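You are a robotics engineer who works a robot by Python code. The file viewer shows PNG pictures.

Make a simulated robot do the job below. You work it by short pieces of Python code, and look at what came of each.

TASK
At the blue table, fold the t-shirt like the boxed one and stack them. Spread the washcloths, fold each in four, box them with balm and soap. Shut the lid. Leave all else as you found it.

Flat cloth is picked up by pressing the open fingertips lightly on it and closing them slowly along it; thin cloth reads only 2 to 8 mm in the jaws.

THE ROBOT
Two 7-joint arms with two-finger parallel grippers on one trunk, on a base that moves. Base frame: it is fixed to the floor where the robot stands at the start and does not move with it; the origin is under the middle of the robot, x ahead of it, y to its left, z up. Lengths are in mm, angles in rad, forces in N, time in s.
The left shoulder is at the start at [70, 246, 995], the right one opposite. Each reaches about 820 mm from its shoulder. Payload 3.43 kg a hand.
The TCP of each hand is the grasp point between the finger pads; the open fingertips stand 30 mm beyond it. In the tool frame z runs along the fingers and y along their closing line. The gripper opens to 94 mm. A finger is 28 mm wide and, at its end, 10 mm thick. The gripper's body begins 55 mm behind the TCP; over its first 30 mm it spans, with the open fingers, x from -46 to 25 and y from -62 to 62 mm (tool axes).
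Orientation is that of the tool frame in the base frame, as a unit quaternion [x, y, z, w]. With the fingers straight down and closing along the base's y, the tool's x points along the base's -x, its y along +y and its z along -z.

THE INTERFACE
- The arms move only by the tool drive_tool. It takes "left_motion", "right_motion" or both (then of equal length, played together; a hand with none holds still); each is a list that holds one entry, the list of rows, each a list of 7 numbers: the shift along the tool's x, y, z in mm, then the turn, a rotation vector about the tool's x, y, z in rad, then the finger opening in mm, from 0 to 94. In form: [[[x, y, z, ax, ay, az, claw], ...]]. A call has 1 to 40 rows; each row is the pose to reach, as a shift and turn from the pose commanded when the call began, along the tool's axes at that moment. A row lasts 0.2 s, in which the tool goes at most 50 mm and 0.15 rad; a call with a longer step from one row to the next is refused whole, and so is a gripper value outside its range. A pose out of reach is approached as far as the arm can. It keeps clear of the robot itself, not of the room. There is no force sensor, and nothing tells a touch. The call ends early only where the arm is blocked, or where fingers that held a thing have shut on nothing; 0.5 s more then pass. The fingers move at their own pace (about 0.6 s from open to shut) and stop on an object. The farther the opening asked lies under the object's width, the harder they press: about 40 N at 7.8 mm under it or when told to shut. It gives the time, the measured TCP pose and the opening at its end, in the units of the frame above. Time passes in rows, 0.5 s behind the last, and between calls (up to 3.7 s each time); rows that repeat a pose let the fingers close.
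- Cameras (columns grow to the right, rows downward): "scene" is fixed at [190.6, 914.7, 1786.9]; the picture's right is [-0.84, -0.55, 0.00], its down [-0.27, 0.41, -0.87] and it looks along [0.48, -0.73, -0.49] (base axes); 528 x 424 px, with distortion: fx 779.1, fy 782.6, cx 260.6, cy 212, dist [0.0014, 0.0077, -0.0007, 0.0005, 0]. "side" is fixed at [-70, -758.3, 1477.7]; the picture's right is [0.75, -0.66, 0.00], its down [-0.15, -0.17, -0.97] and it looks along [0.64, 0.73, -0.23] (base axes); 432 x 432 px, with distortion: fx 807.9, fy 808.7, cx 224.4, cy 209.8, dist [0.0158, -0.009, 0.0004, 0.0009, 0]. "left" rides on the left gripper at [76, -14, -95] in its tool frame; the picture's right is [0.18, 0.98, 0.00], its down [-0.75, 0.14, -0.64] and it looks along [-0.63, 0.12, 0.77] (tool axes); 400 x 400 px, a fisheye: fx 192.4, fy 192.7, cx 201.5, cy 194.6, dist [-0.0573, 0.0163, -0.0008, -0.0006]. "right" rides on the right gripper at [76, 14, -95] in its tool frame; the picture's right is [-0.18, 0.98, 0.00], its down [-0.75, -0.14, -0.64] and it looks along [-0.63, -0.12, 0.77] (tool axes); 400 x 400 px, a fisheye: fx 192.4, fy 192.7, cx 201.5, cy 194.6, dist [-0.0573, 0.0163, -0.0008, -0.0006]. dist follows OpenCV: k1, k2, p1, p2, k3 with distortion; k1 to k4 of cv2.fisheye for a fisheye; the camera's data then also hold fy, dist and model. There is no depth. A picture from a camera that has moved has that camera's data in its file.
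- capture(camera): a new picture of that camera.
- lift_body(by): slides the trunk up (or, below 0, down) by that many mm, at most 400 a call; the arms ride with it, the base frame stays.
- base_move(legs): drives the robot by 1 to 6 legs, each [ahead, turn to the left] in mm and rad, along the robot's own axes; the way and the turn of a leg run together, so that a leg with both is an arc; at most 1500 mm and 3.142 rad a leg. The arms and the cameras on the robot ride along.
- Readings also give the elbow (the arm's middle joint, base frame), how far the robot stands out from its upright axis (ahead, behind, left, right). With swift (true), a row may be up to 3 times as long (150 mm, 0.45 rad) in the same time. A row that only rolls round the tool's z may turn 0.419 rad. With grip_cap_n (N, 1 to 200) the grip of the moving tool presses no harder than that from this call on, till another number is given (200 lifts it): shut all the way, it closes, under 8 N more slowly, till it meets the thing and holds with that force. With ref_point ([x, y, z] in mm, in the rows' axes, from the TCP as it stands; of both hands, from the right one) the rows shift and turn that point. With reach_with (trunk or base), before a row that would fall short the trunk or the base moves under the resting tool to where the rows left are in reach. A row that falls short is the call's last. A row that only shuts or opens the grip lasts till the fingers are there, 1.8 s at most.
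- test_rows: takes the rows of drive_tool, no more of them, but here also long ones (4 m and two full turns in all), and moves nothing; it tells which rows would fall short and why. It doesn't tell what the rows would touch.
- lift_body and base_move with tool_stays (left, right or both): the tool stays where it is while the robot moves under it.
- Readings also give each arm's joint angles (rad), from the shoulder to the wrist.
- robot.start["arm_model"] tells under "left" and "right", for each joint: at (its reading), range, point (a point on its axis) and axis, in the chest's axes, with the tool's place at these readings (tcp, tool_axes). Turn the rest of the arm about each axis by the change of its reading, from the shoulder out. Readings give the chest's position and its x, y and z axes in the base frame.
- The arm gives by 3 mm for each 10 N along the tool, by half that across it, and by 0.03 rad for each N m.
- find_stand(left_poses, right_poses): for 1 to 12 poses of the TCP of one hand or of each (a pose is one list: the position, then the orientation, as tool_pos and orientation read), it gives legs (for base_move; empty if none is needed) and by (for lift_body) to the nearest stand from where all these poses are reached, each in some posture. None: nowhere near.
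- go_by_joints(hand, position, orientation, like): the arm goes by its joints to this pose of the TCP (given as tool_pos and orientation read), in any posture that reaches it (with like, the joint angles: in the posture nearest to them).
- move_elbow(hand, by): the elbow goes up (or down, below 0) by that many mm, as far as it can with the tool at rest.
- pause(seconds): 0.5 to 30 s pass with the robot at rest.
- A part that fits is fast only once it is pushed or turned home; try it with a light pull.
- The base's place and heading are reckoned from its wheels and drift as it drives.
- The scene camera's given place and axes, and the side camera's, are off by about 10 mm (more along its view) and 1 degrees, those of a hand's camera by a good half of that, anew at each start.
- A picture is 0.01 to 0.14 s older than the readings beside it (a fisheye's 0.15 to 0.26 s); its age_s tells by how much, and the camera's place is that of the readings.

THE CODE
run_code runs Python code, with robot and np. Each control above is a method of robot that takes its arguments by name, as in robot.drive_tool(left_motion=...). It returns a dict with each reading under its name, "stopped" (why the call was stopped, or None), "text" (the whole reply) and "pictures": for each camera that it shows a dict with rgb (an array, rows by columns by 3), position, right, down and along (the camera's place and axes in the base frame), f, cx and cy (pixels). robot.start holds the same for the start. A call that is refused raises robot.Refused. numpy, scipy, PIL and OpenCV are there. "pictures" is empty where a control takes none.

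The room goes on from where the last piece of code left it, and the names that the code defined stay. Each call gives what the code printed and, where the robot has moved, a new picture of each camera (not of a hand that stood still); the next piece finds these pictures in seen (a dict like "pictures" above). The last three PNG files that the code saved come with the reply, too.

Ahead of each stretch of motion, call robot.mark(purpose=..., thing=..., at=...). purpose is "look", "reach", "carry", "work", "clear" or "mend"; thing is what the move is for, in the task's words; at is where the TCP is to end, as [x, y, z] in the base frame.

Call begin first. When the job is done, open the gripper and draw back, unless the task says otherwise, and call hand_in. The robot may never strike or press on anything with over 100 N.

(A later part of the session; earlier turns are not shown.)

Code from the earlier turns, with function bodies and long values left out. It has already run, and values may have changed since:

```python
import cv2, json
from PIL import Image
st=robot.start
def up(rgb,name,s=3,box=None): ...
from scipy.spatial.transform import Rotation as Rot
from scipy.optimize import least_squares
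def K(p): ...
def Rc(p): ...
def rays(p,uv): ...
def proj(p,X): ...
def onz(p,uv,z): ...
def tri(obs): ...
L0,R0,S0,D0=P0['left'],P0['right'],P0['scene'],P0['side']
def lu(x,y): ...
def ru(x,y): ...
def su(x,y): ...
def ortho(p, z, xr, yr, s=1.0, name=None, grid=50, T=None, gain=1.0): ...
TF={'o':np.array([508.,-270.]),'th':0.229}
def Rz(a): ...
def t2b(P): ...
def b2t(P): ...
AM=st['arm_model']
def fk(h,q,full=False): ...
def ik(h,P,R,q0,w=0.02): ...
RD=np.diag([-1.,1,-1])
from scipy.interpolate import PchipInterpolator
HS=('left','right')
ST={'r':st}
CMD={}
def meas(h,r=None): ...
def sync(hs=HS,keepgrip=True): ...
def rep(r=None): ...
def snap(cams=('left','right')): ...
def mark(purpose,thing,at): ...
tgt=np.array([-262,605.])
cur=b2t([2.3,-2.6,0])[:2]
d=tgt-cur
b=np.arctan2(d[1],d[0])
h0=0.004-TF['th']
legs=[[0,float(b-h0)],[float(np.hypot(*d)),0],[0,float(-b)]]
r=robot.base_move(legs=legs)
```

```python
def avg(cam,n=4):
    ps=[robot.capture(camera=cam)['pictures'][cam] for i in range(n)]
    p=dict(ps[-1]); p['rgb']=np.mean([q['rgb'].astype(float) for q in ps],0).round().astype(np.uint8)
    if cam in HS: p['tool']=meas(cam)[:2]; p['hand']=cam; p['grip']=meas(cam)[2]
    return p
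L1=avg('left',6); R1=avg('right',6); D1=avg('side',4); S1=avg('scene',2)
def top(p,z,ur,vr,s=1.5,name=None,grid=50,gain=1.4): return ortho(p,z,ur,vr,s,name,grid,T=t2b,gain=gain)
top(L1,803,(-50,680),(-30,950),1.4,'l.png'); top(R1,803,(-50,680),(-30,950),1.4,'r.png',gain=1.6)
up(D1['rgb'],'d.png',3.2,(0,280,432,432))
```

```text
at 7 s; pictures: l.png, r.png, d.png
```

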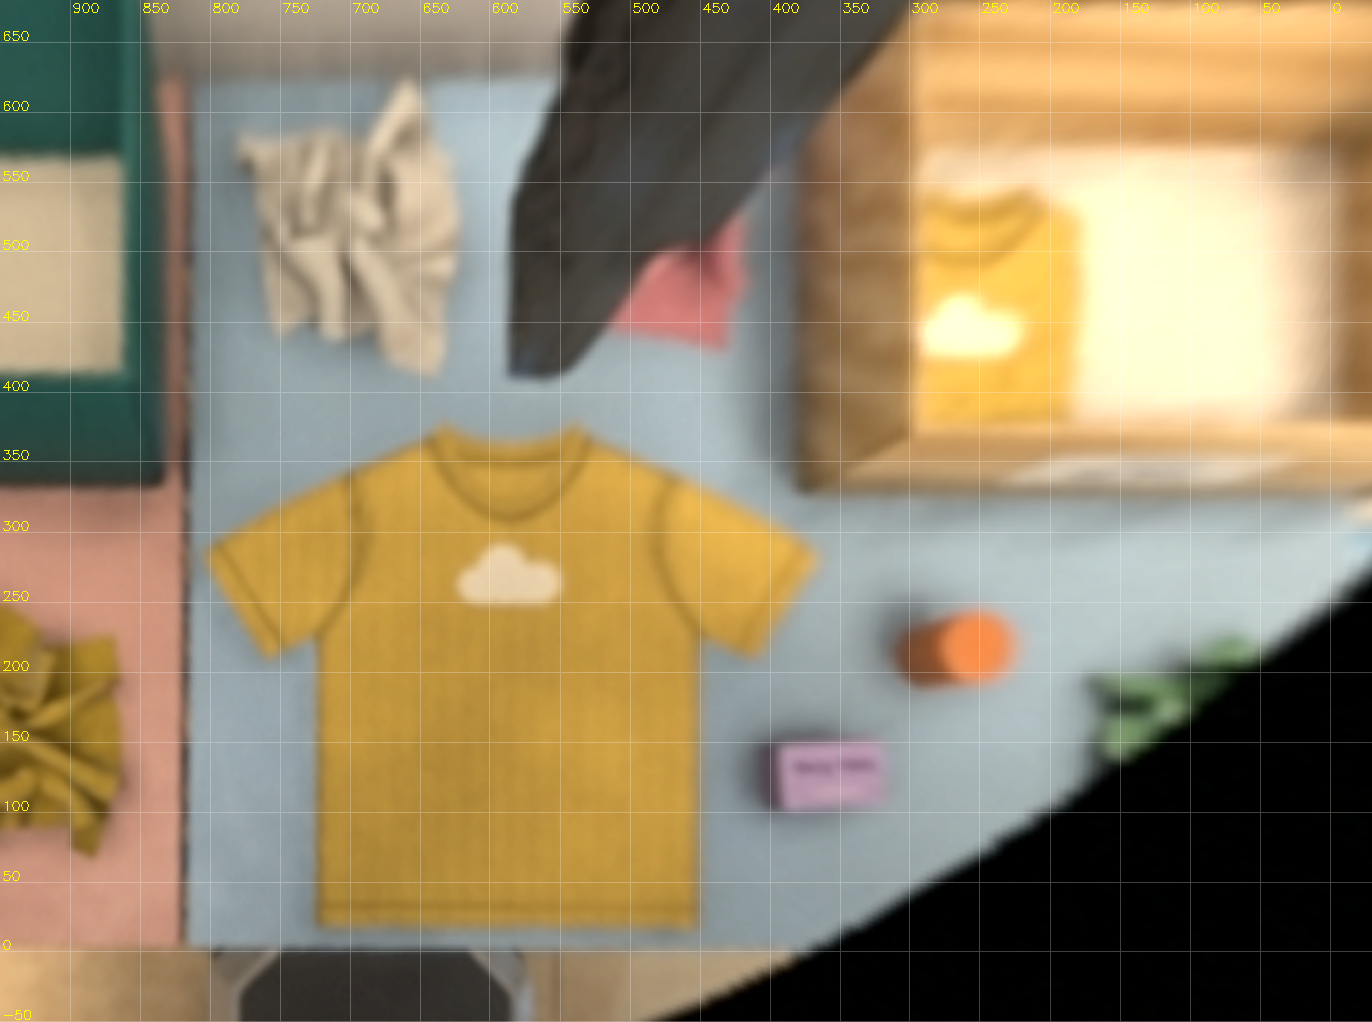

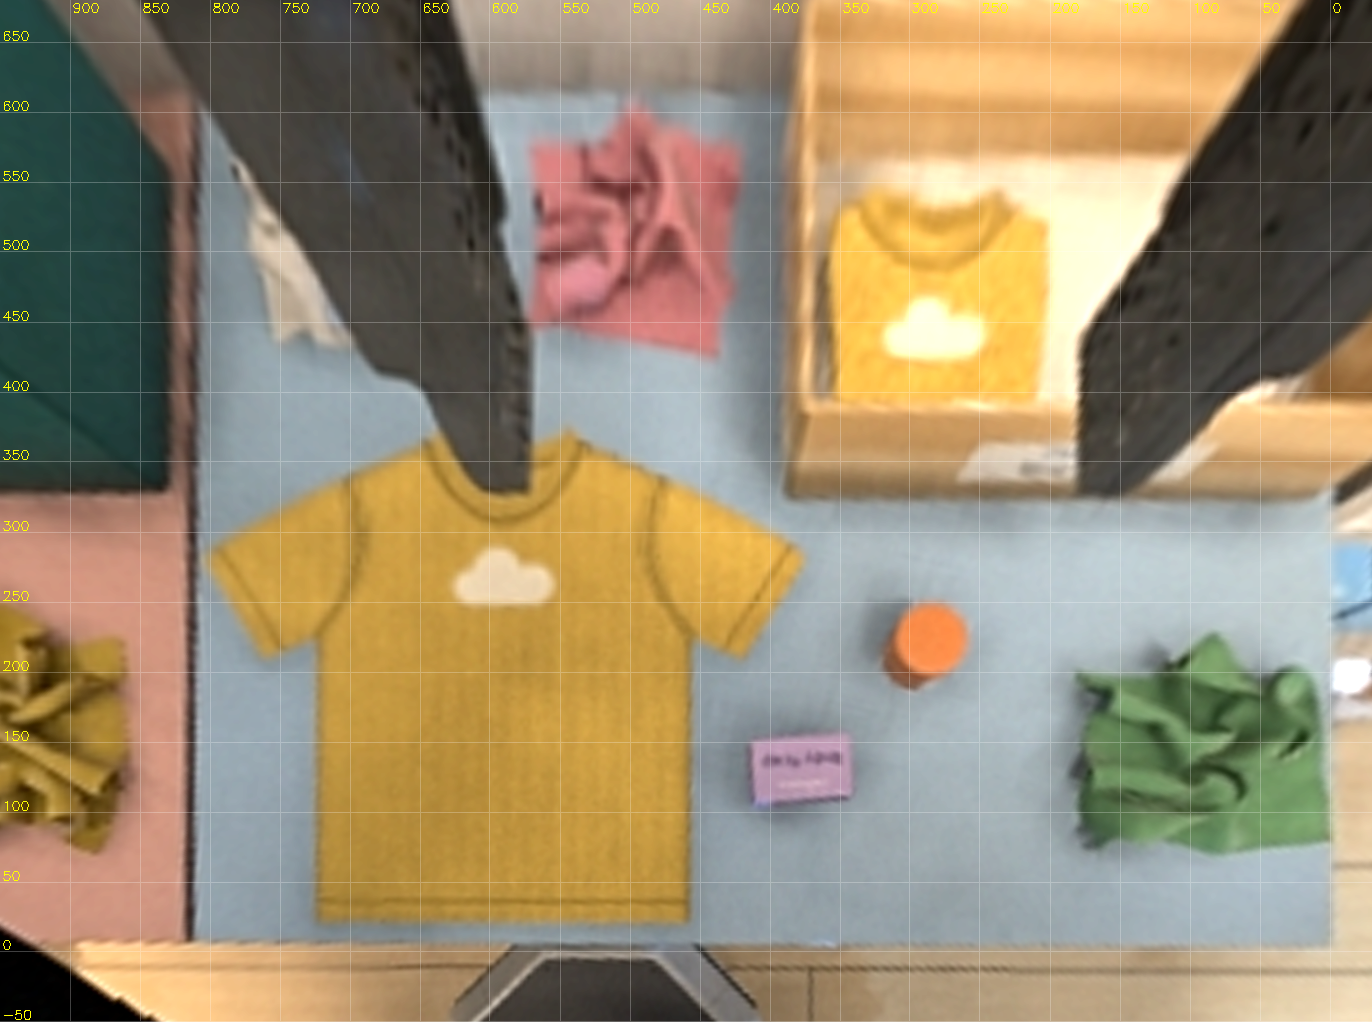

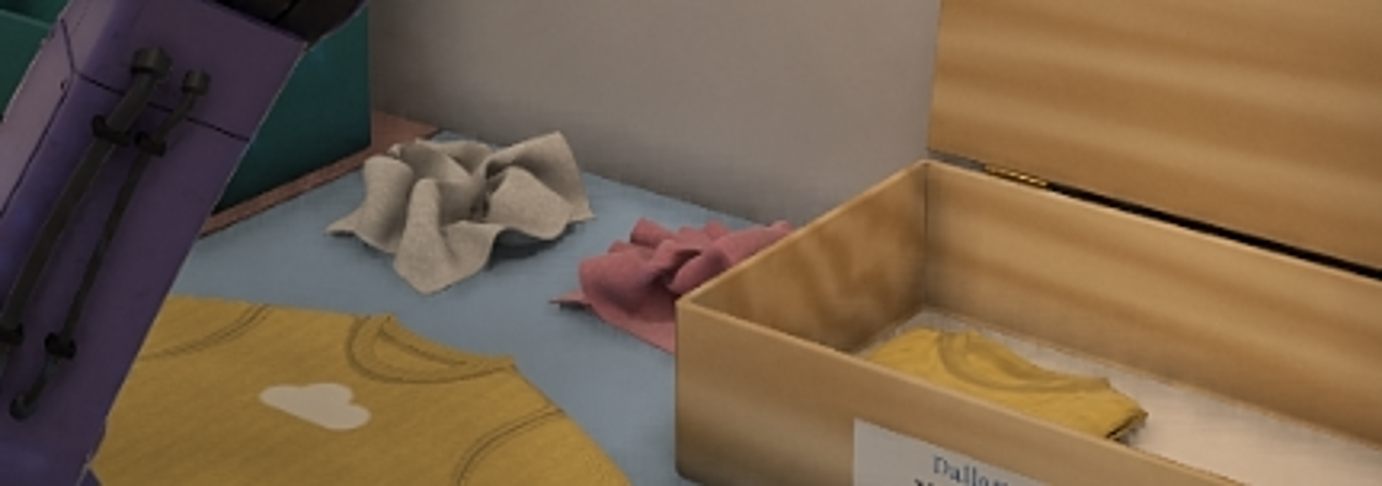

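```python
def draw(p,X,name,s=4,box=None,lines=None,col=(255,0,0),gain=1.3):
    box=box or (0,0,p['rgb'].shape[1],p['rgb'].shape[0])
    im=np.array(Image.fromarray(np.clip(p['rgb']*float(gain),0,255).astype(np.uint8)).crop(box).resize((int((box[2]-box[0])*s),int((box[3]-box[1])*s)),Image.BICUBIC))
    if X is not None and len(X):
        uv=(proj(p,X)-np.array(box[:2])+.5)*s-.5
        for i,q in enumerate(uv): cv2.circle(im,tuple(int(round(a)) for a in q),3,col,-1)
        for a,b in (lines or []): cv2.line(im,tuple(int(round(x)) for x in uv[a]),tuple(int(round(x)) for x in uv[b]),col,1)
    Image.fromarray(im).save(name)
def toolpts(h,pts):
    p,R,g=meas(h); return np.array(pts,float)@R.T+p
fp=[[x,y,30] for x in(-14,14) for y in(-57,-47,47,57)]
draw(S1,toolpts('right',fp+[[76,14,-95],[100,14,-95],[120,14,-95],[100,14,-125],[0,0,-190]]),'s.png',5,(290,100,500,360))
draw(L1,toolpts('left',fp),'l.png',6,(90,125,310,240),gain=2)
draw(R1,toolpts('right',fp),'r.png',6,(90,125,310,240),gain=2)
```

```text
at 7 s; pictures: s.png, l.png, r.png
```

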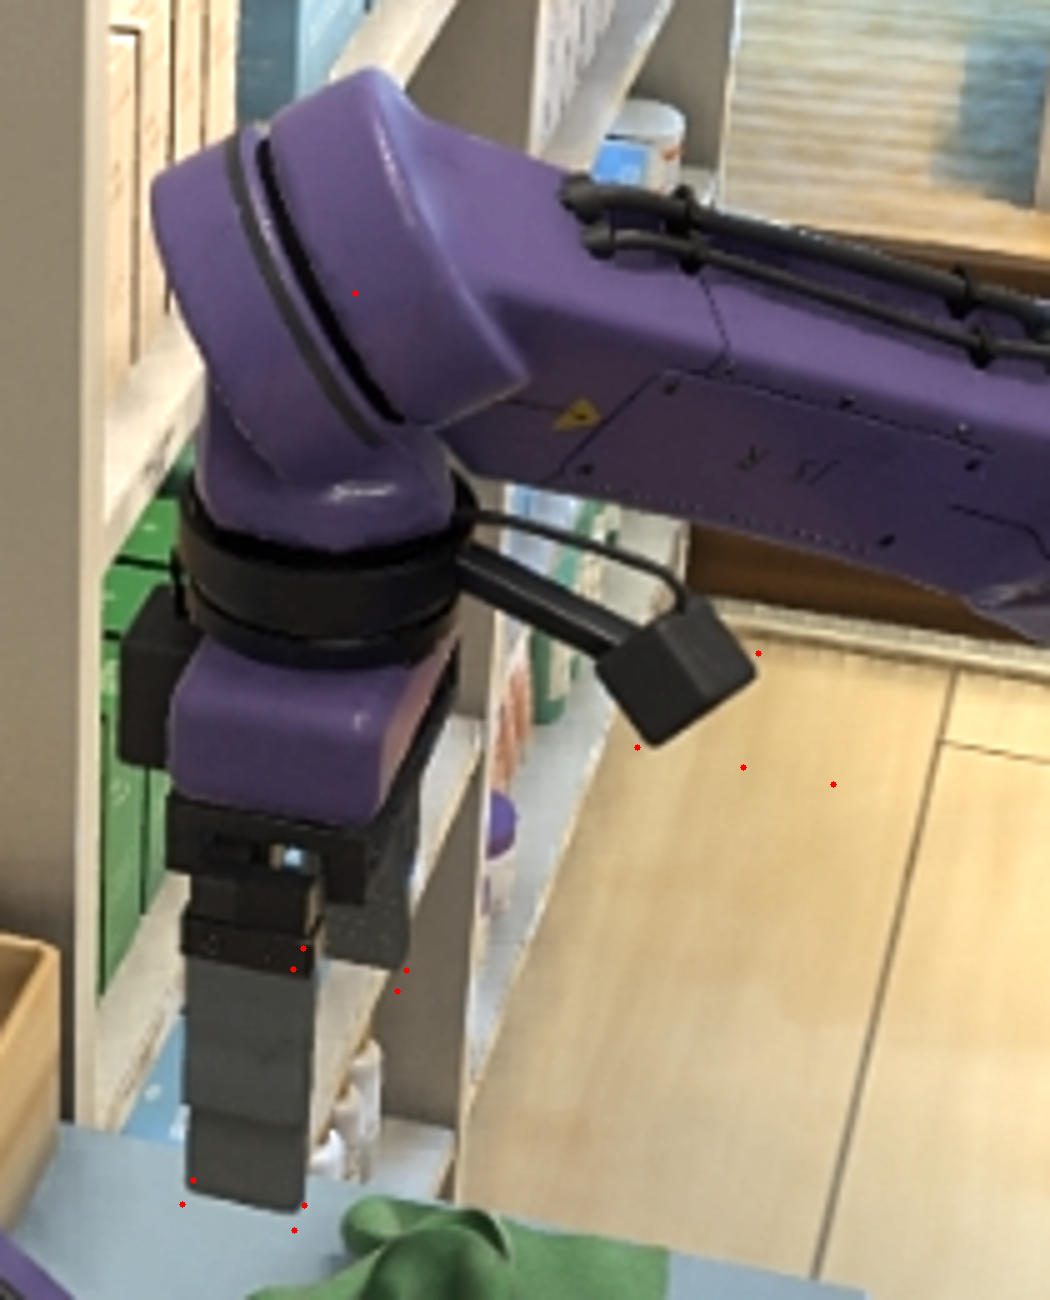

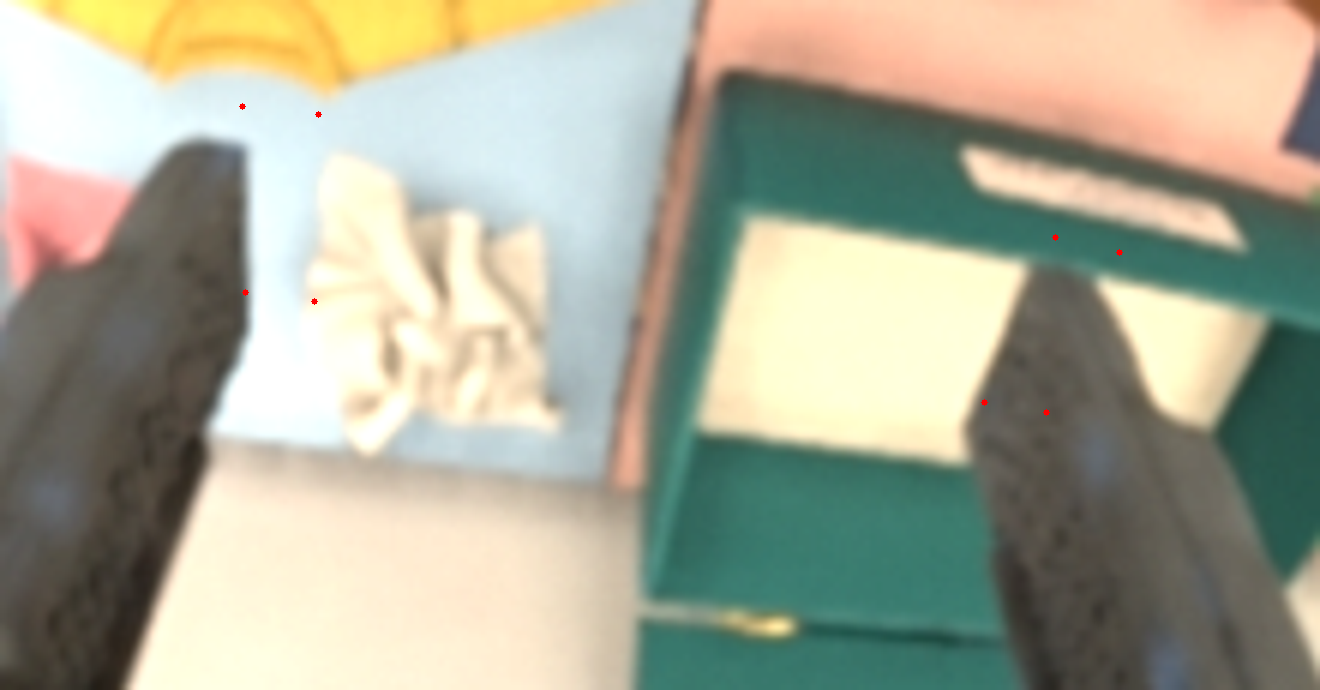

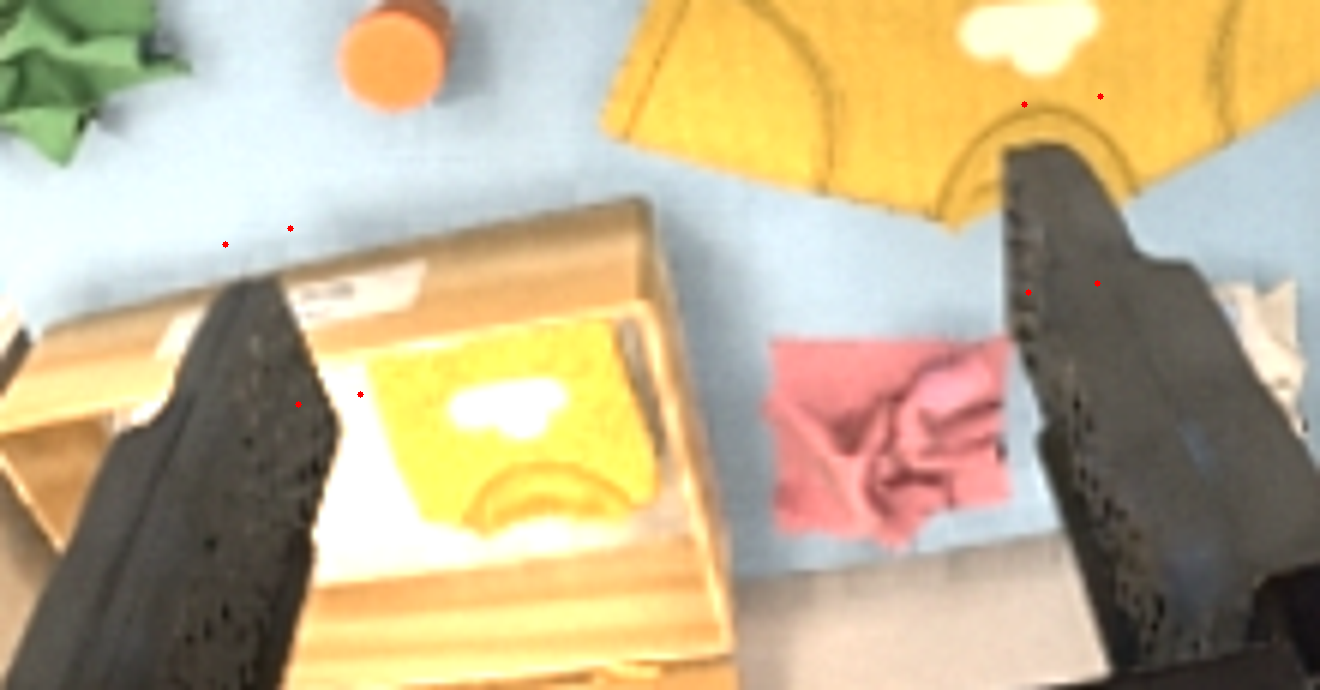

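```python
TIP=30.
def RR(yaw,lu_=0,lv_=0): return Rz(TF['th'])@Rot.from_rotvec([lv_,-lu_,0]).as_matrix()@Rz(yaw)@RD
def par(p,R,g):
    M=Rz(-TF['th'])@R; z=M[:,2]; a=np.arccos(np.clip(-z[2],-1,1)); n=np.hypot(z[0],z[1])
    l=z[:2]/n*a if n>1e-9 else np.zeros(2)
    Y=Rot.from_rotvec([l[1],-l[0],0]).as_matrix().T@M@RD
    return np.r_[b2t(p+TIP*R[:,2]),np.arctan2(Y[1,0],Y[0,0]),l,g]
def cur(h): return par(*CMD[h])
def pose(w):
    R=RR(*w[3:6]); return t2b(w[:3])-TIP*R[:,2],R
def samp(h,way,start=None):
    # way: list of (rows,[u,v,z,yaw,lean_u,lean_v,grip]) for the fingertip point
    W=[cur(h) if start is None else np.array(start,float)]+[np.array(w,float) for n,w in way]
    W[0][3]+=2*np.pi*round((W[1][3]-W[0][3])/(2*np.pi)) if abs(W[1][3]-W[0][3])>4.5 else 0
    t=np.r_[0,np.cumsum([n for n,w in way])]
    W=np.array(W)
    f=PchipInterpolator(np.r_[-1,t,t[-1]+1],np.vstack([W[0],W,W[-1]]))
    return f(np.arange(1,t[-1]+1))
def torows(h,S):
    p0,R0_,g0=CMD[h]; rows=[]
    for w in S:
        p,R=pose(w); rows.append([float(x) for x in np.r_[R0_.T@(p-p0),Rot.from_matrix(R0_.T@R).as_rotvec(),np.clip(w[6],0,94)]])
    return rows
def steps(rows):
    A=np.vstack([np.zeros(7),rows]); Rs=Rot.from_rotvec(A[:,3:6])
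    return np.linalg.norm(np.diff(A[:,:3],axis=0),axis=1).max(),(Rs[1:]*Rs[:-1].inv()).magnitude().max()
def prep(left,right):
    S={h:(w if isinstance(w,np.ndarray) else samp(h,w)) for h,w in (('left',left),('right',right)) if w is not None}
    n=max(len(s) for s in S.values())
    return {h:np.vstack([s]+[s[-1]]*(n-len(s))) for h,s in S.items()},n
def test(left=None,right=None):
    S,n=prep(left,right); k=int(np.ceil(n/40)); idx=list(range(n-1,-1,-k))[::-1]
    for h in S: print(h,n,'rows, max step %.1f mm %.3f rad'%steps(torows(h,S[h])))
    r=robot.test_rows(**{h+'_motion':[torows(h,S[h][idx])] for h in S}); print(r['text'])
def go(left=None,right=None,quiet=False,**kw):
    S,n=prep(left,right)
    for h in S:
        a,b=steps(torows(h,S[h])); m=3 if kw.get('swift') else 1
        assert a<=50*m and b<=0.15*m,(h,a,b)
    for i in range(0,n,40):
        r=robot.drive_tool(**{h+'_motion':[torows(h,S[h][i:i+40])] for h in S},**kw); ST['r']=r
        for h in S:
            w=S[h][i:i+40][-1]; CMD[h]=[*pose(w),float(w[6])]
        if r['stopped'] or 'short' in r['text']:
            print(r['text']); rep(); sync(list(S)); return False
    if not quiet: rep()
    return True
ZT=803.
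Q=np.pi/2
mark('reach','t-shirt',[42,688,890])
r=robot.lift_body(by=130,tool_stays='both'); ST['r']=r; sync(); rep()
Lw=[(16,[44,688,ZT+50,-Q,0,0,36])]; Rw=[(16,[44,488,ZT+50,Q,0,0,36])]
test(Lw,Rw)
```

```text
t 10.0 stopped None base [116.4, 266.1, 0.214] chest z 1122.3
  left tcp [ 195.2  783.8 1246.4] tip [ 195.2  783.8 1216.4] err [0. 0. 0.] rerr 0.000 g 94.0 q [2.96, 0.26, 0.47, 1.48, 0.33, -1.96, 1.07]
  right tcp [ 126.5  440.7 1217.6] tip [ 126.5  440.7 1187.6] err [0. 0. 0.] rerr 0.000 g 94.0 q [2.64, 0.74, 1.17, 1.79, 0.02, -2.21, 1.76]
left 16 rows, max step 37.8 mm 0.145 rad
right 16 rows, max step 32.4 mm 0.147 rad
every row is in reach
at 10 s; pictures: scene, side
```

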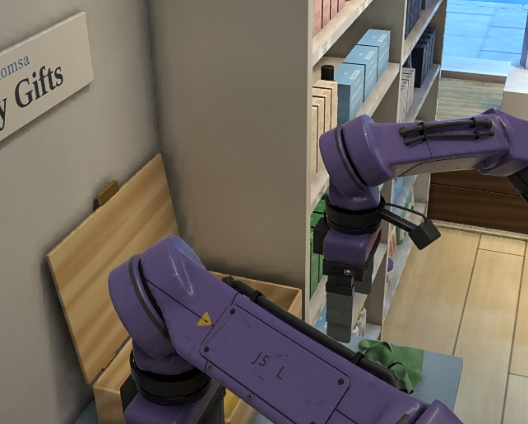

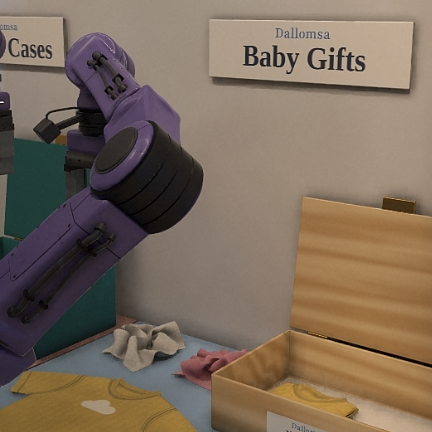

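```python
go(Lw,Rw)
L2=avg('left'); R2=avg('right')
up(L2['rgb'],'l.png',3); up(R2['rgb'],'r.png',3)
```

```text
t 13.6 stopped None base [116.4, 266.1, 0.214] chest z 1125.1
  left tcp [ 43.6 689.  883.4] tip [ 43.7 689.  853.4] err [-0.4  1.   0.4] rerr 0.003 g 37.0 q [2.08, 0.55, 0.97, 2.38, -1.14, -1.24, 0.46]
  right tcp [ 43.9 488.2 883.1] tip [ 43.8 488.1 853.1] err [-0.1  0.2  0.1] rerr 0.004 g 37.0 q [1.68, 0.85, 1.28, 2.43, -1.18, -1.65, 0.49]
at 14 s; pictures: scene, right, left, side, l.png, r.png
```

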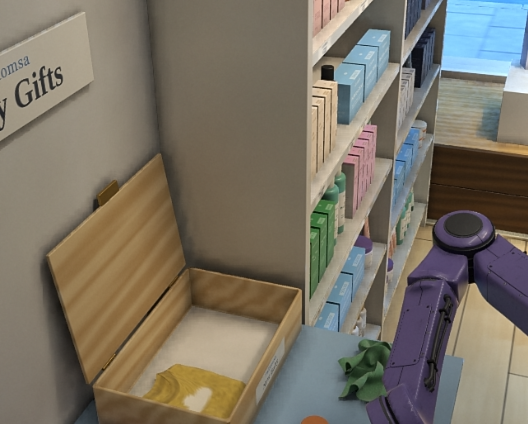

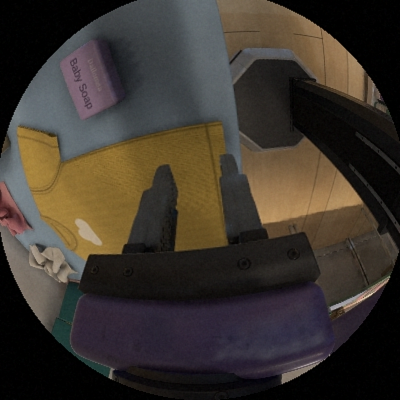

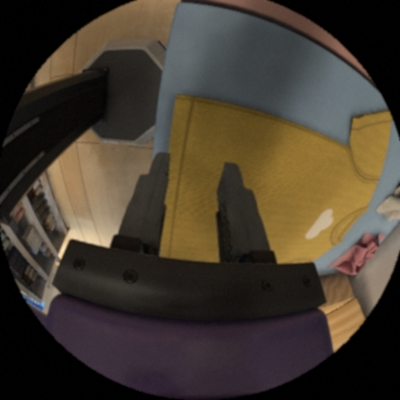

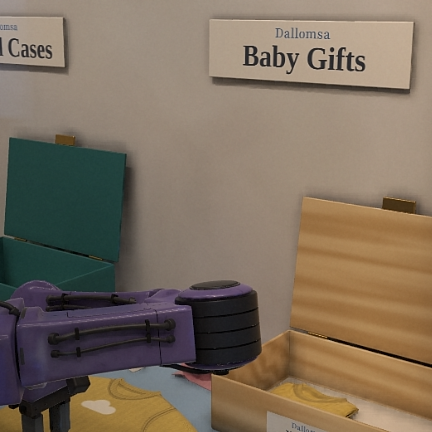

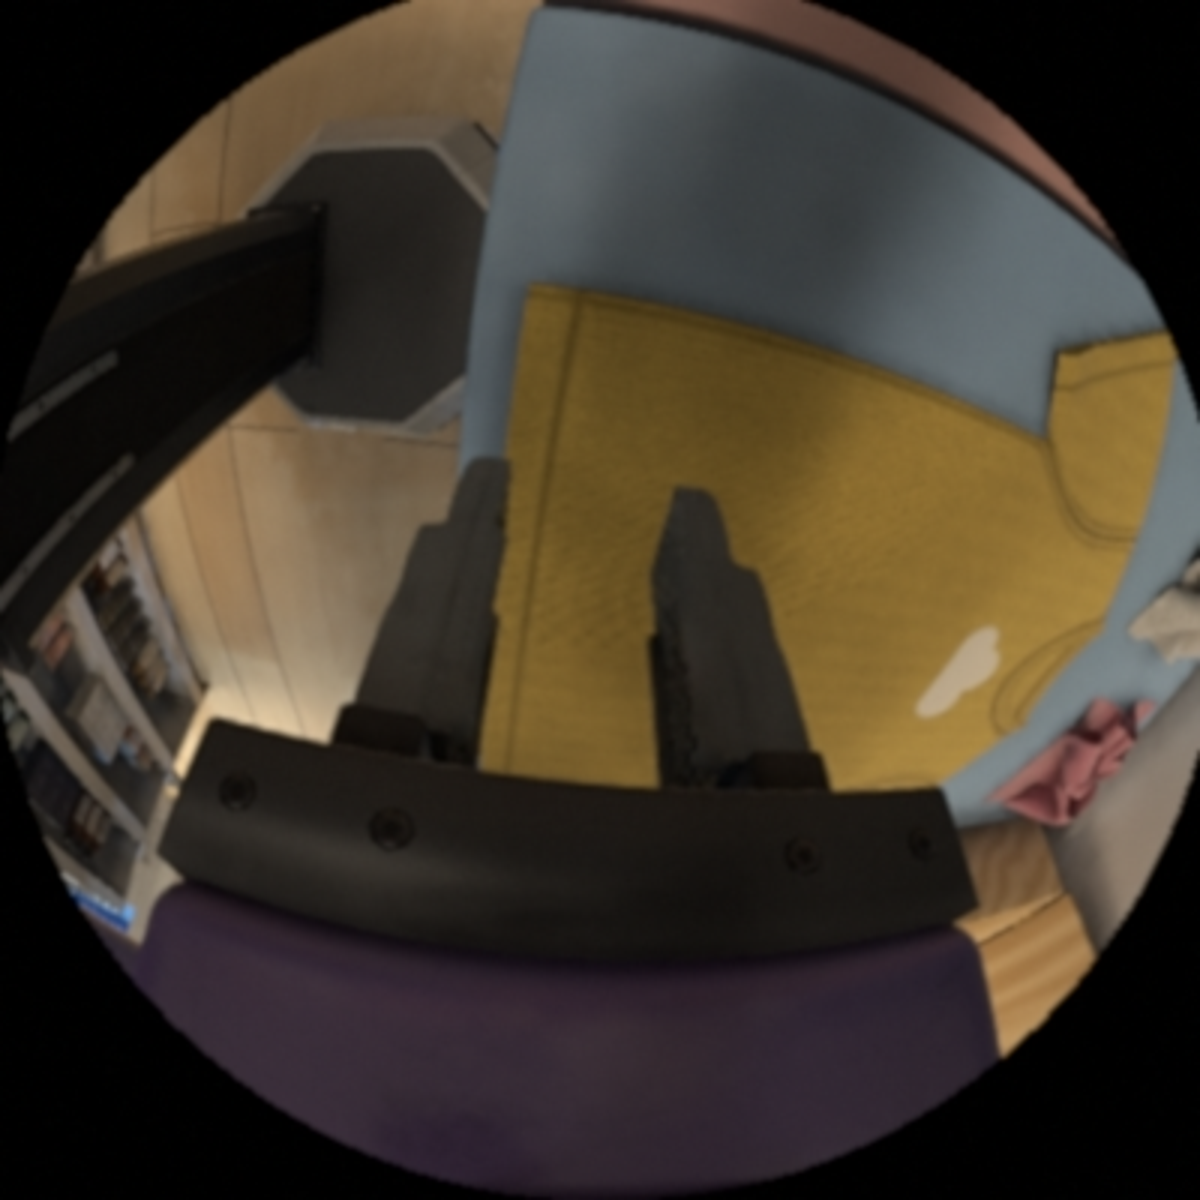

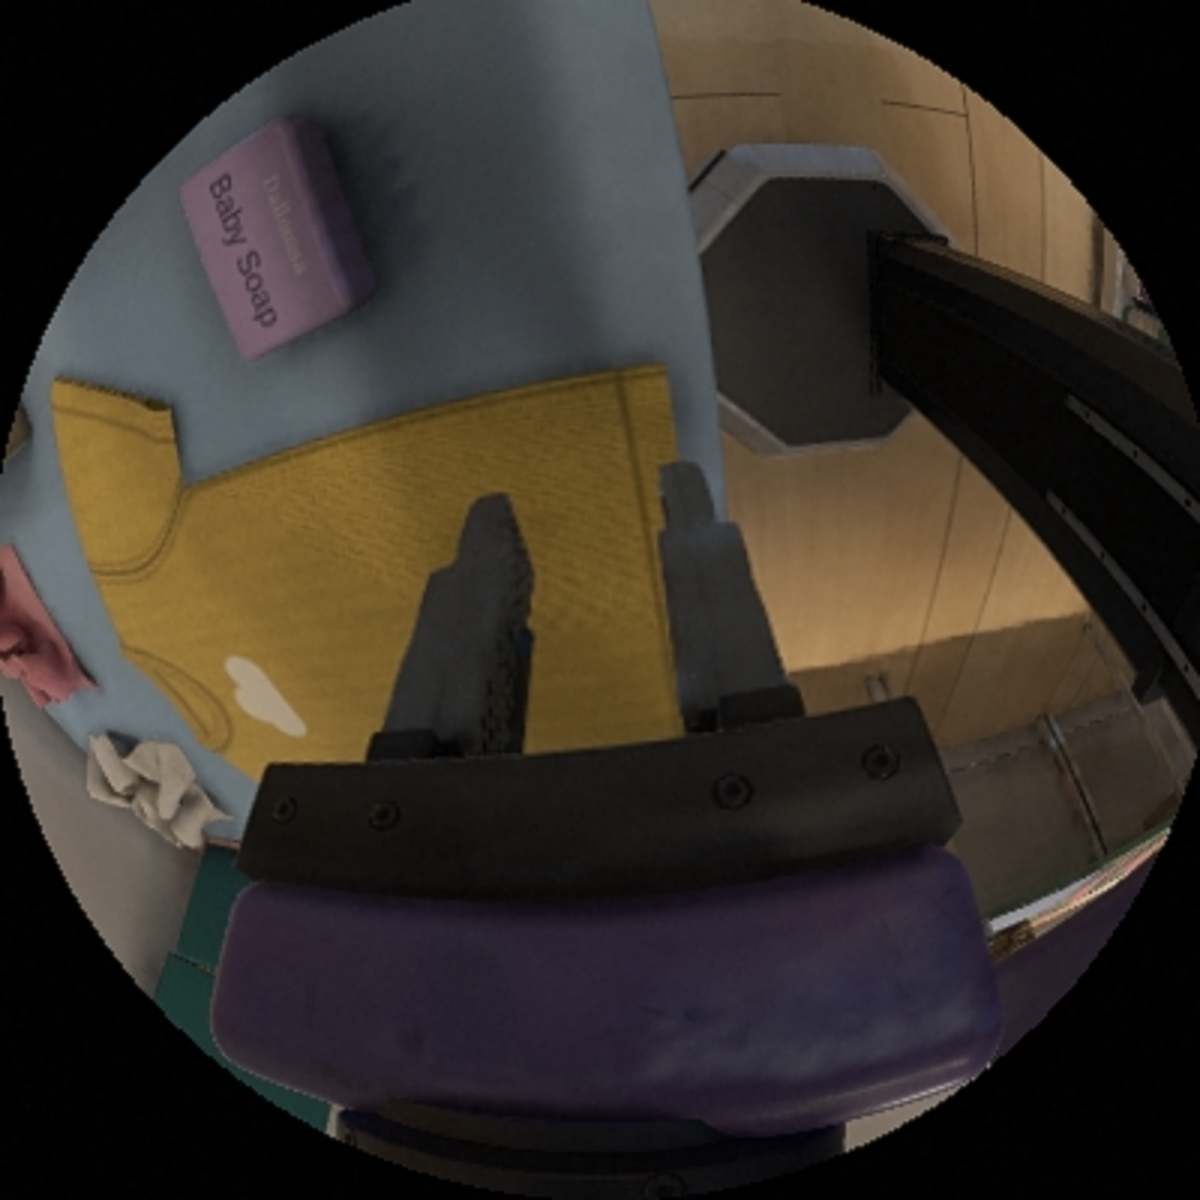

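```python
for p,h in ((L0,'left'),(R0,'right')): p['tool']=meas(h,st)[:2]; p['hand']=h; p['grip']=94.
def o1(p,c,r): return proj(p,t2b([680-r/1.4,950-c/1.4,803]))[0]
def o0(p,c,r): return proj(p,[1150-r/1.2,800-c/1.2,803])[0]
def x3(c,r,s=3,o=(0,0)): return np.array([(c+.5)/s-.5+o[0],(r+.5)/s-.5+o[1]])
OB=[]
for n,q in dict(hemL=(318,926),hemR=(700,926),apL=(318,637),apR=(700,637),sLt=(204,553),sLb=(268,659),sRt=(821,556),sRb=(755,659),nL=(442,424),nR=(580,424),NL=(190,948)).items(): OB.append((L1,0,n,o1(L1,*q)))
for n,q in dict(hemL=(317,922),hemR=(690,922),apL=(318,637),apR=(693,637),sLt=(206,554),sLb=(268,659),sRt=(805,557),sRb=(744,658),nR=(570,428),NL=(195,941),NR=(1332,946)).items(): OB.append((R1,0,n,o1(R1,*q)))
for n,q in dict(hemL=(530,284),apL=(1046,441),sLb=(1057,352),NL=(535,8),nL=(1108,618)).items(): OB.append((L2,0,n,x3(*q)))
for n,q in dict(hemR=(666,366),apR=(184,487),sRb=(172,408),sRt=(53,378),nR=(120,646)).items(): OB.append((R2,0,n,x3(*q)))
for n,q in dict(hemL=(430,947),hemR=(743,875),apL=(377,708),apR=(692,635),sLt=(264,664),sLb=(335,736),sRt=(770,542),sRb=(738,641),nR=(545,484),NL=(330,993),NR=(1290,770)).items(): OB.append((L0,1,n,o0(L0,*q)))
for n,q in dict(hemL=(437,945),hemR=(745,874),apL=(385,708),apR=(693,635),sLt=(276,660),sLb=(340,737),sRt=(773,550),sRb=(740,644),nR=(550,492),nL=(440,520),NR=(1281,773)).items(): OB.append((R0,1,n,o0(R0,*q)))
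FO=[(L1,1,-1,x3(246,146,6,(90,125))),(L1,-1,-1,x3(248,325,6,(90,125))),(L1,1,1,x3(1030,265,6,(90,125))),(L1,-1,1,x3(966,430,6,(90,125))),
    (R1,1,-1,x3(277,278,6,(90,125))),(R1,-1,-1,x3(340,425,6,(90,125))),(R1,1,1,x3(1003,150,6,(90,125))),(R1,-1,1,x3(1005,325,6,(90,125))),
    (L2,1,-1,x3(508,459)),(L2,1,1,x3(674,489)),(L2,-1,1,x3(652,575)),(R2,1,-1,x3(509,493)),(R2,-1,-1,x3(534,580)),(R2,1,1,x3(660,463))]
SO=[(L2,-2,x3(237,791)),(L2,-1,x3(391,829)),(L2,1,x3(803,855)),(L2,2,x3(922,845)),(R2,-2,x3(284,807)),(R2,-1,x3(384,814)),(R2,1,x3(732,791)),(R2,2,x3(881,761))]
CAL={'left':np.zeros(6),'right':np.zeros(6)}
NOM={}
for h,p in (('left',L2),('right',R2)):
    tp,tR=p['tool']; NOM[h]=(tR.T@(p['position']-tp),tR.T@Rc(p)); print(NOM[h][0])
def fixcam(p,c=None):
    h=p['hand']; c=CAL[h] if c is None else c; tp,tR=p['tool']; q=dict(p)
    q['position']=tp+tR@(NOM[h][0]+c[:3]); M=tR@Rot.from_rotvec(c[3:]).as_matrix()@NOM[h][1]
    q['right'],q['down'],q['along']=M.T; return q
names=sorted({o[2] for o in OB})
x0=np.r_[np.zeros(12),0,0,0,803,25,12,25,-70,25,50,np.concatenate([onz(*[(o[0],o[3]) for o in OB if o[2]==n][0],803)[0,:2] for n in names])]
def res(x):
    C={'left':x[:6],'right':x[6:12]}; out=[]
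    for p,k,n,uv in OB:
        i=names.index(n); X=np.r_[x[22+2*i:24+2*i],x[15]+(0 if n in('NL','NR') else 2)]
        if k: X=Rz(x[14])@X+np.r_[x[12:14],0]
        out+=list(proj(fixcam(p,C[p['hand']]),X)[0]-uv)
    for p,sx,sy,uv in FO:
        X=p['tool'][0]+p['tool'][1]@np.array([sx*x[17],sy*p['grip']/2,x[16]])
        out+=list(0.5*(proj(fixcam(p,C[p['hand']]),X)[0]-uv))
    for p,k,uv in SO:
        X=p['tool'][0]+p['tool'][1]@np.array([x[18],np.sign(k)*x[19+abs(k)],x[19]])
        out+=list(0.5*(proj(fixcam(p,C[p['hand']]),X)[0]-uv))
    out+=list(x[:3]/8)+list(x[6:9]/8)+list(x[3:6]/.015)+list(x[9:12]/.015)
    return np.array(out)
s=least_squares(res,x0,loss='soft_l1',x_scale='jac'); x=s.x
print('rms',np.sqrt(np.mean(s.fun**2))); print(x[:3],np.degrees(x[3:6]),x[6:9],np.degrees(x[9:12])); print('base',x[12:14],x[14],'z',x[15],'tip',x[16:18],'screws',x[18:22])
for i,n in enumerate(names): print(n,b2t(np.r_[x[22+2*i:24+2*i],0]))
print(np.round(s.fun[len(OB)*2:len(OB)*2+44],1))
```

```text
[ 75.  -14.4 -94. ]
[ 75.7  13.5 -94.9]
rms 0.44040377348714366
[0.8 4.6 3.8] [-0.6 -0.1  0.5] [ 4.8  4.5 -4. ] [-0.6  0.1  0.4]
base [1.8 1. ] 0.0010421512751427494 z 803.0098735702015 tip [24.4 13.3] screws [ 23.4 -67.8  21.5  39.1]
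NL [  5.5 823.4   0. ]
NR [-5.5  8.   0. ]
apL [224.2 731.1   0. ]
apR [220.5 462.    0. ]
hemL [ 19.2 733.4   0. ]
hemR [ 16.3 466.9   0. ]
nL [371.2 648.9   0. ]
nR [370.6 547.1   0. ]
sLb [209.  767.7   0. ]
sLt [283.8 812.1   0. ]
sRb [205.3 426.5   0. ]
sRt [277.4 380.6   0. ]
[ 0.2  0.1  0.5  0.6  0.2 -0.2 -0.2 -0.2 -0.   0.2  0.5  0.6 -0.3  0.1  0.1  0.1  1.   0.5  0.  -0.6 -0.5 -0.1 -0.   0.1  0.4 -0.8 -0.7  0.7 -0.1  0.1 -0.1  0.1 -0.
  0.1  0.1 -0.3  0.   0.5  0.   0.1 -0.  -0.3 -0.1 -0.2]
at 14 s; pictures: none, as the robot has not moved
```

```python
CAL['left']=x[:6].copy(); CAL['right']=x[6:12].copy()
NR_=x[22+2*names.index('NR'):][:2]; NL_=x[22+2*names.index('NL'):][:2]
TF['o']=NR_.copy(); TF['th']=float(np.arctan2(-(NL_-NR_)[0],(NL_-NR_)[1])); print(TF)
for i,n in enumerate(names): print(n,b2t(np.r_[x[22+2*i:24+2*i],0]))
TIP=25.
def rep(r=None):
    r=r or ST['r']
    print('t',r['clock'],'stopped',r['stopped'],'base',r['robot x, y, heading'],'chest z',r['chest position'][2])
    for h in HS:
        p,R,g=meas(h,r)
        print(' ',h,'tip',b2t(p+TIP*R[:,2]),'err',(p-CMD[h][0])@Rz(TF['th']),'rerr %.3f'%np.linalg.norm(Rot.from_matrix(R@CMD[h][1].T).as_rotvec()),'g',g,'q',np.round(r[h+'_joint angles'],2).tolist())
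_avg=avg
def avg(cam,n=3):
    p=_avg(cam,n); return fixcam(p) if cam in HS else p
mark('reach','t-shirt',[42,692,828])
go([(4,[42,692,ZT+9,-Q,0,0,36]),(2,[42,692,ZT+4,-Q,0,0,36])],[(4,[42,492,ZT+9,Q,0,0,36]),(2,[42,492,ZT+4,Q,0,0,36])])
```

```text
{'o': array([ 500.8, -263.4]), 'th': 0.21556363000895085}
NL [ -0.  815.5   0. ]
NR [0. 0. 0.]
apL [220.  726.1   0. ]
apR [219.9 457.    0. ]
hemL [ 15.  725.6   0. ]
hemR [ 15.6 459.1   0. ]
nL [368.1 645.9   0. ]
nR [368.8 544.    0. ]
sLb [204.2 762.5   0. ]
sLt [278.5 807.8   0. ]
sRb [205.2 421.3   0. ]
sRt [277.9 376.3   0. ]
t 15.8 stopped None base [116.4, 266.1, 0.214] chest z 1126.0
  left tip [ 41.7 692.6 807.8] err [-0.3  0.6  0.8] rerr 0.003 g 36.0 q [1.95, 0.54, 0.88, 2.35, -1.35, -1.18, 0.46]
  right tip [ 41.9 491.9 808.2] err [-0.2 -0.   1.2] rerr 0.004 g 36.9 q [1.56, 0.78, 1.21, 2.37, -1.38, -1.58, 0.53]
at 16 s; pictures: scene, right, left, side
```

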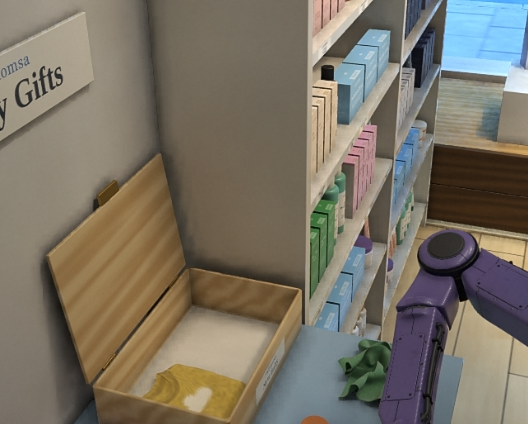

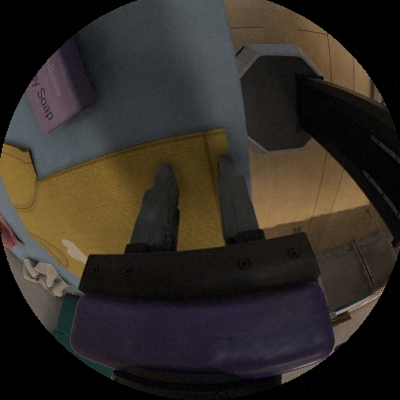

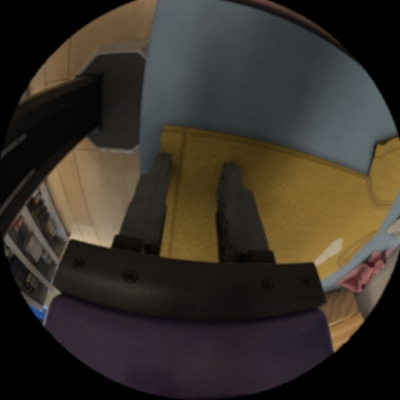

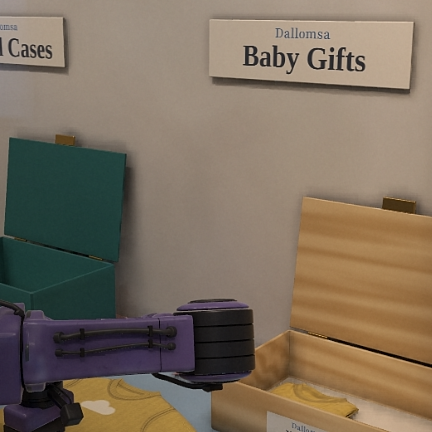

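```python
go([(2,[43,692,ZT+1,-Q,0,0,36])],[(2,[43,492,ZT+1,Q,0,0,36])])
```

```text
t 16.4 stopped None base [116.4, 266.1, 0.214] chest z 1126.2
  left tip [ 41.9 692.6 807.3] err [-1.1  0.6  3.3] rerr 0.003 g 36.0 q [1.95, 0.54, 0.88, 2.34, -1.35, -1.17, 0.46]
  right tip [ 42.  492.  807.5] err [-1.1  0.   3.5] rerr 0.004 g 34.0 q [1.56, 0.77, 1.21, 2.36, -1.38, -1.58, 0.52]
at 16 s; pictures: scene, side
```

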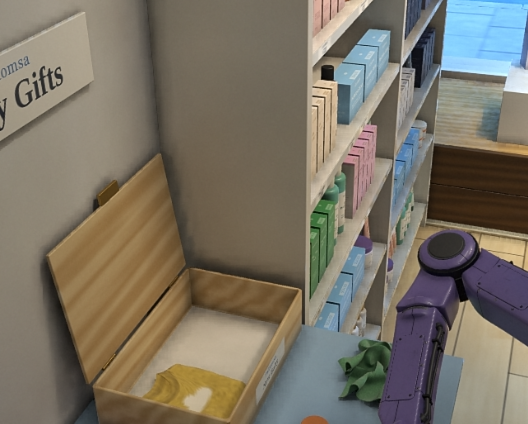

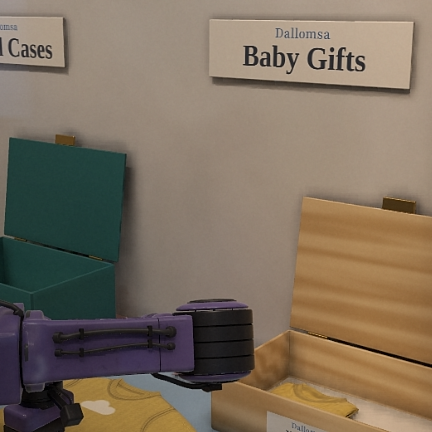

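```python
def pinch_rows(w,g0,dz=0,step=6):
    gs=list(np.arange(g0-step,step/2,-step))+[0,0]
    S=np.array([np.r_[w[:6],g] for g in gs],float); return S
go(pinch_rows([43,692,805,-Q,0,0],36),pinch_rows([43,492,805,Q,0,0],36))
def two(name='h.png',s=3,box=(60,60,340,300),gain=1.6,n=2):
    a,b=avg('left',n),avg('right',n)
    ims=[np.array(Image.fromarray(np.clip(p['rgb']*gain,0,255).astype(np.uint8)).crop(box).resize((int((box[2]-box[0])*s),int((box[3]-box[1])*s)),Image.BICUBIC)) for p in(a,b)]
    Image.fromarray(np.hstack(ims)).save(name); return a,b
two();
```

```text
t 27.8 stopped None base [116.4, 266.1, 0.214] chest z 1127.4
  left tip [ 42.5 692.6 807.5] err [-0.5  0.7  2.5] rerr 0.004 g 6.6 q [1.95, 0.54, 0.88, 2.34, -1.35, -1.17, 0.46]
  right tip [ 42.8 492.4 807.4] err [-0.3  0.4  2.4] rerr 0.003 g 6.5 q [1.53, 0.78, 1.23, 2.36, -1.39, -1.59, 0.52]
at 28 s; pictures: scene, right, left, side, h.png
```

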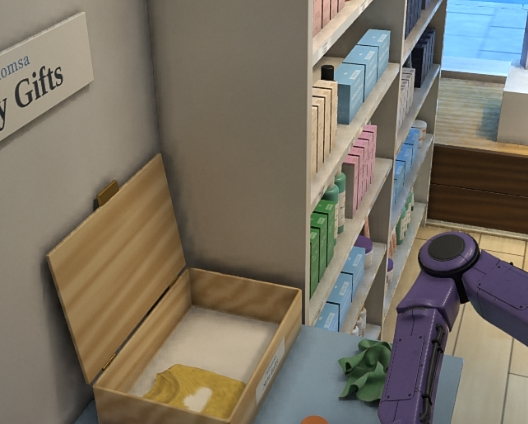

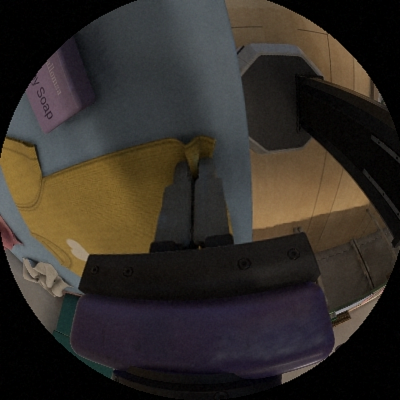

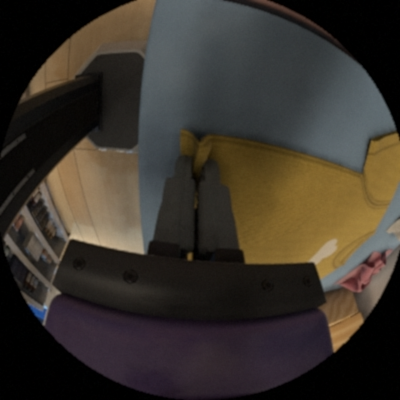

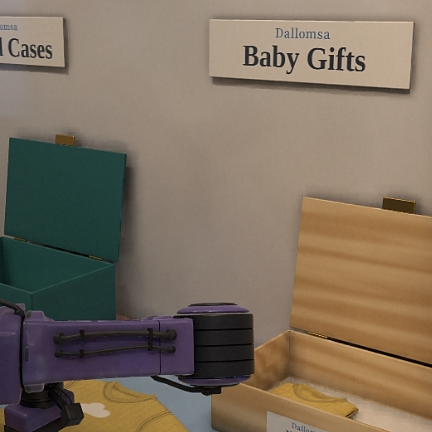

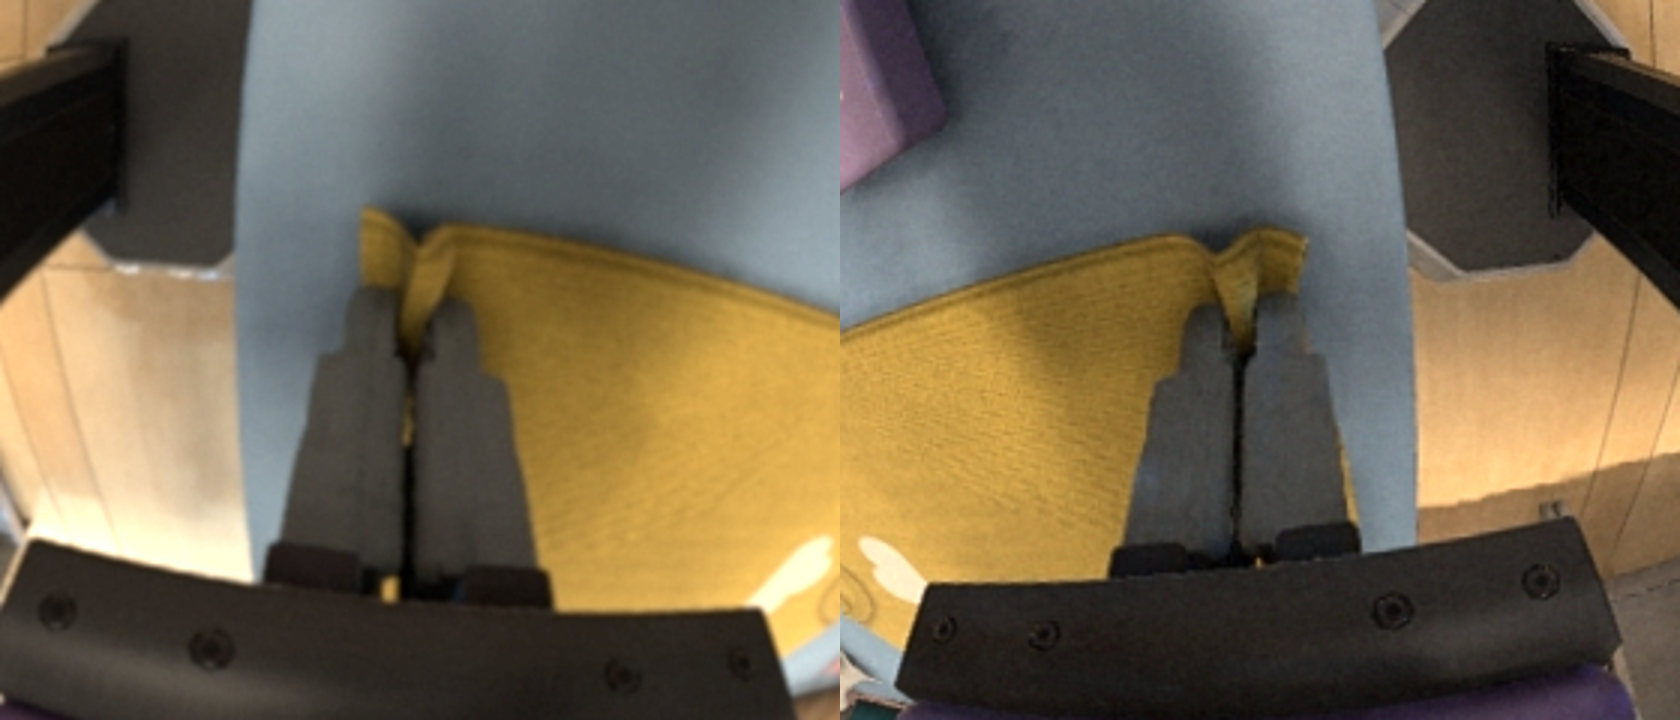

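```python
mark('work','t-shirt',[-15,712,1155])
Lw=[(3,[45,693,ZT+45,-Q,0,0,0]),(8,[25,703,ZT+240,-Q,-.15,0,0]),(5,[-22,712,ZT+328,-Q,-.25,0,0])]
Rw=[(3,[45,492,ZT+45,Q,0,0,0]),(8,[25,502,ZT+240,Q,-.15,0,0]),(5,[-22,511,ZT+328,Q,-.25,0,0])]
test(Lw,Rw)
```

```text
left 16 rows, max step 27.3 mm 0.026 rad
right 16 rows, max step 27.3 mm 0.026 rad
every row is in reach
at 28 s; pictures: scene, side
```

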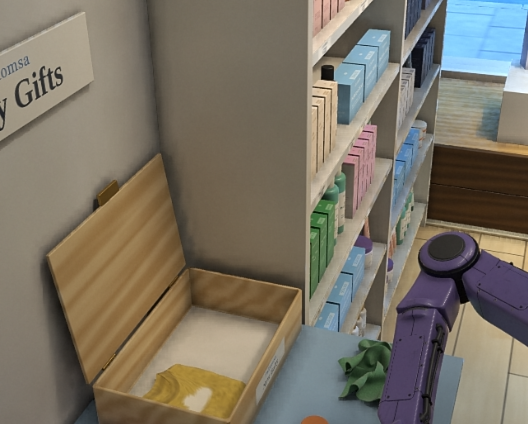

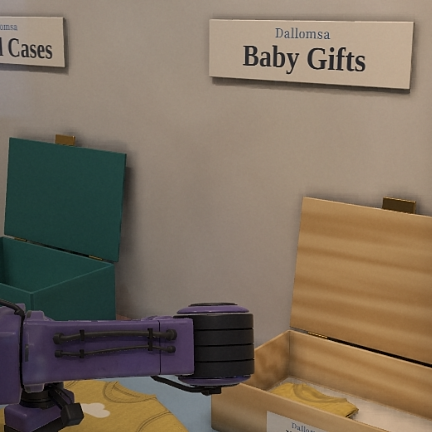

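```python
Lw=[(3,[60,694,ZT+45,-Q,0,0,0]),(7,[165,710,ZT+235,-Q,0,0,0]),(4,[120,714,ZT+325,-Q,-.08,0,0]),(6,[-22,714,ZT+335,-Q,-.25,0,0])]
Rw=[(3,[60,493,ZT+45,Q,0,0,0]),(7,[165,509,ZT+235,Q,0,0,0]),(4,[120,513,ZT+325,Q,-.08,0,0]),(6,[-22,513,ZT+335,Q,-.25,0,0])]
test(Lw,Rw); go(Lw,Rw)
two(box=(0,0,400,330),s=2.2);
```

```text
left 20 rows, max step 36.5 mm 0.038 rad
right 20 rows, max step 36.5 mm 0.038 rad
every row is in reach
t 32.5 stopped None base [116.4, 266.1, 0.214] chest z 1125.6
  left tip [ -22.4  714.4 1138.4] err [-0.5  0.3  0.5] rerr 0.006 g 3.1 q [2.68, 0.78, 1.24, 2.19, 0.23, -2.02, 0.38]
  right tip [ -22.   513.  1138.5] err [-0.   0.1  0.5] rerr 0.003 g 3.1 q [2.38, 0.71, 1.54, 2.14, 0.16, -2.07, 0.61]
at 33 s; pictures: scene, right, left, side, h.png
```

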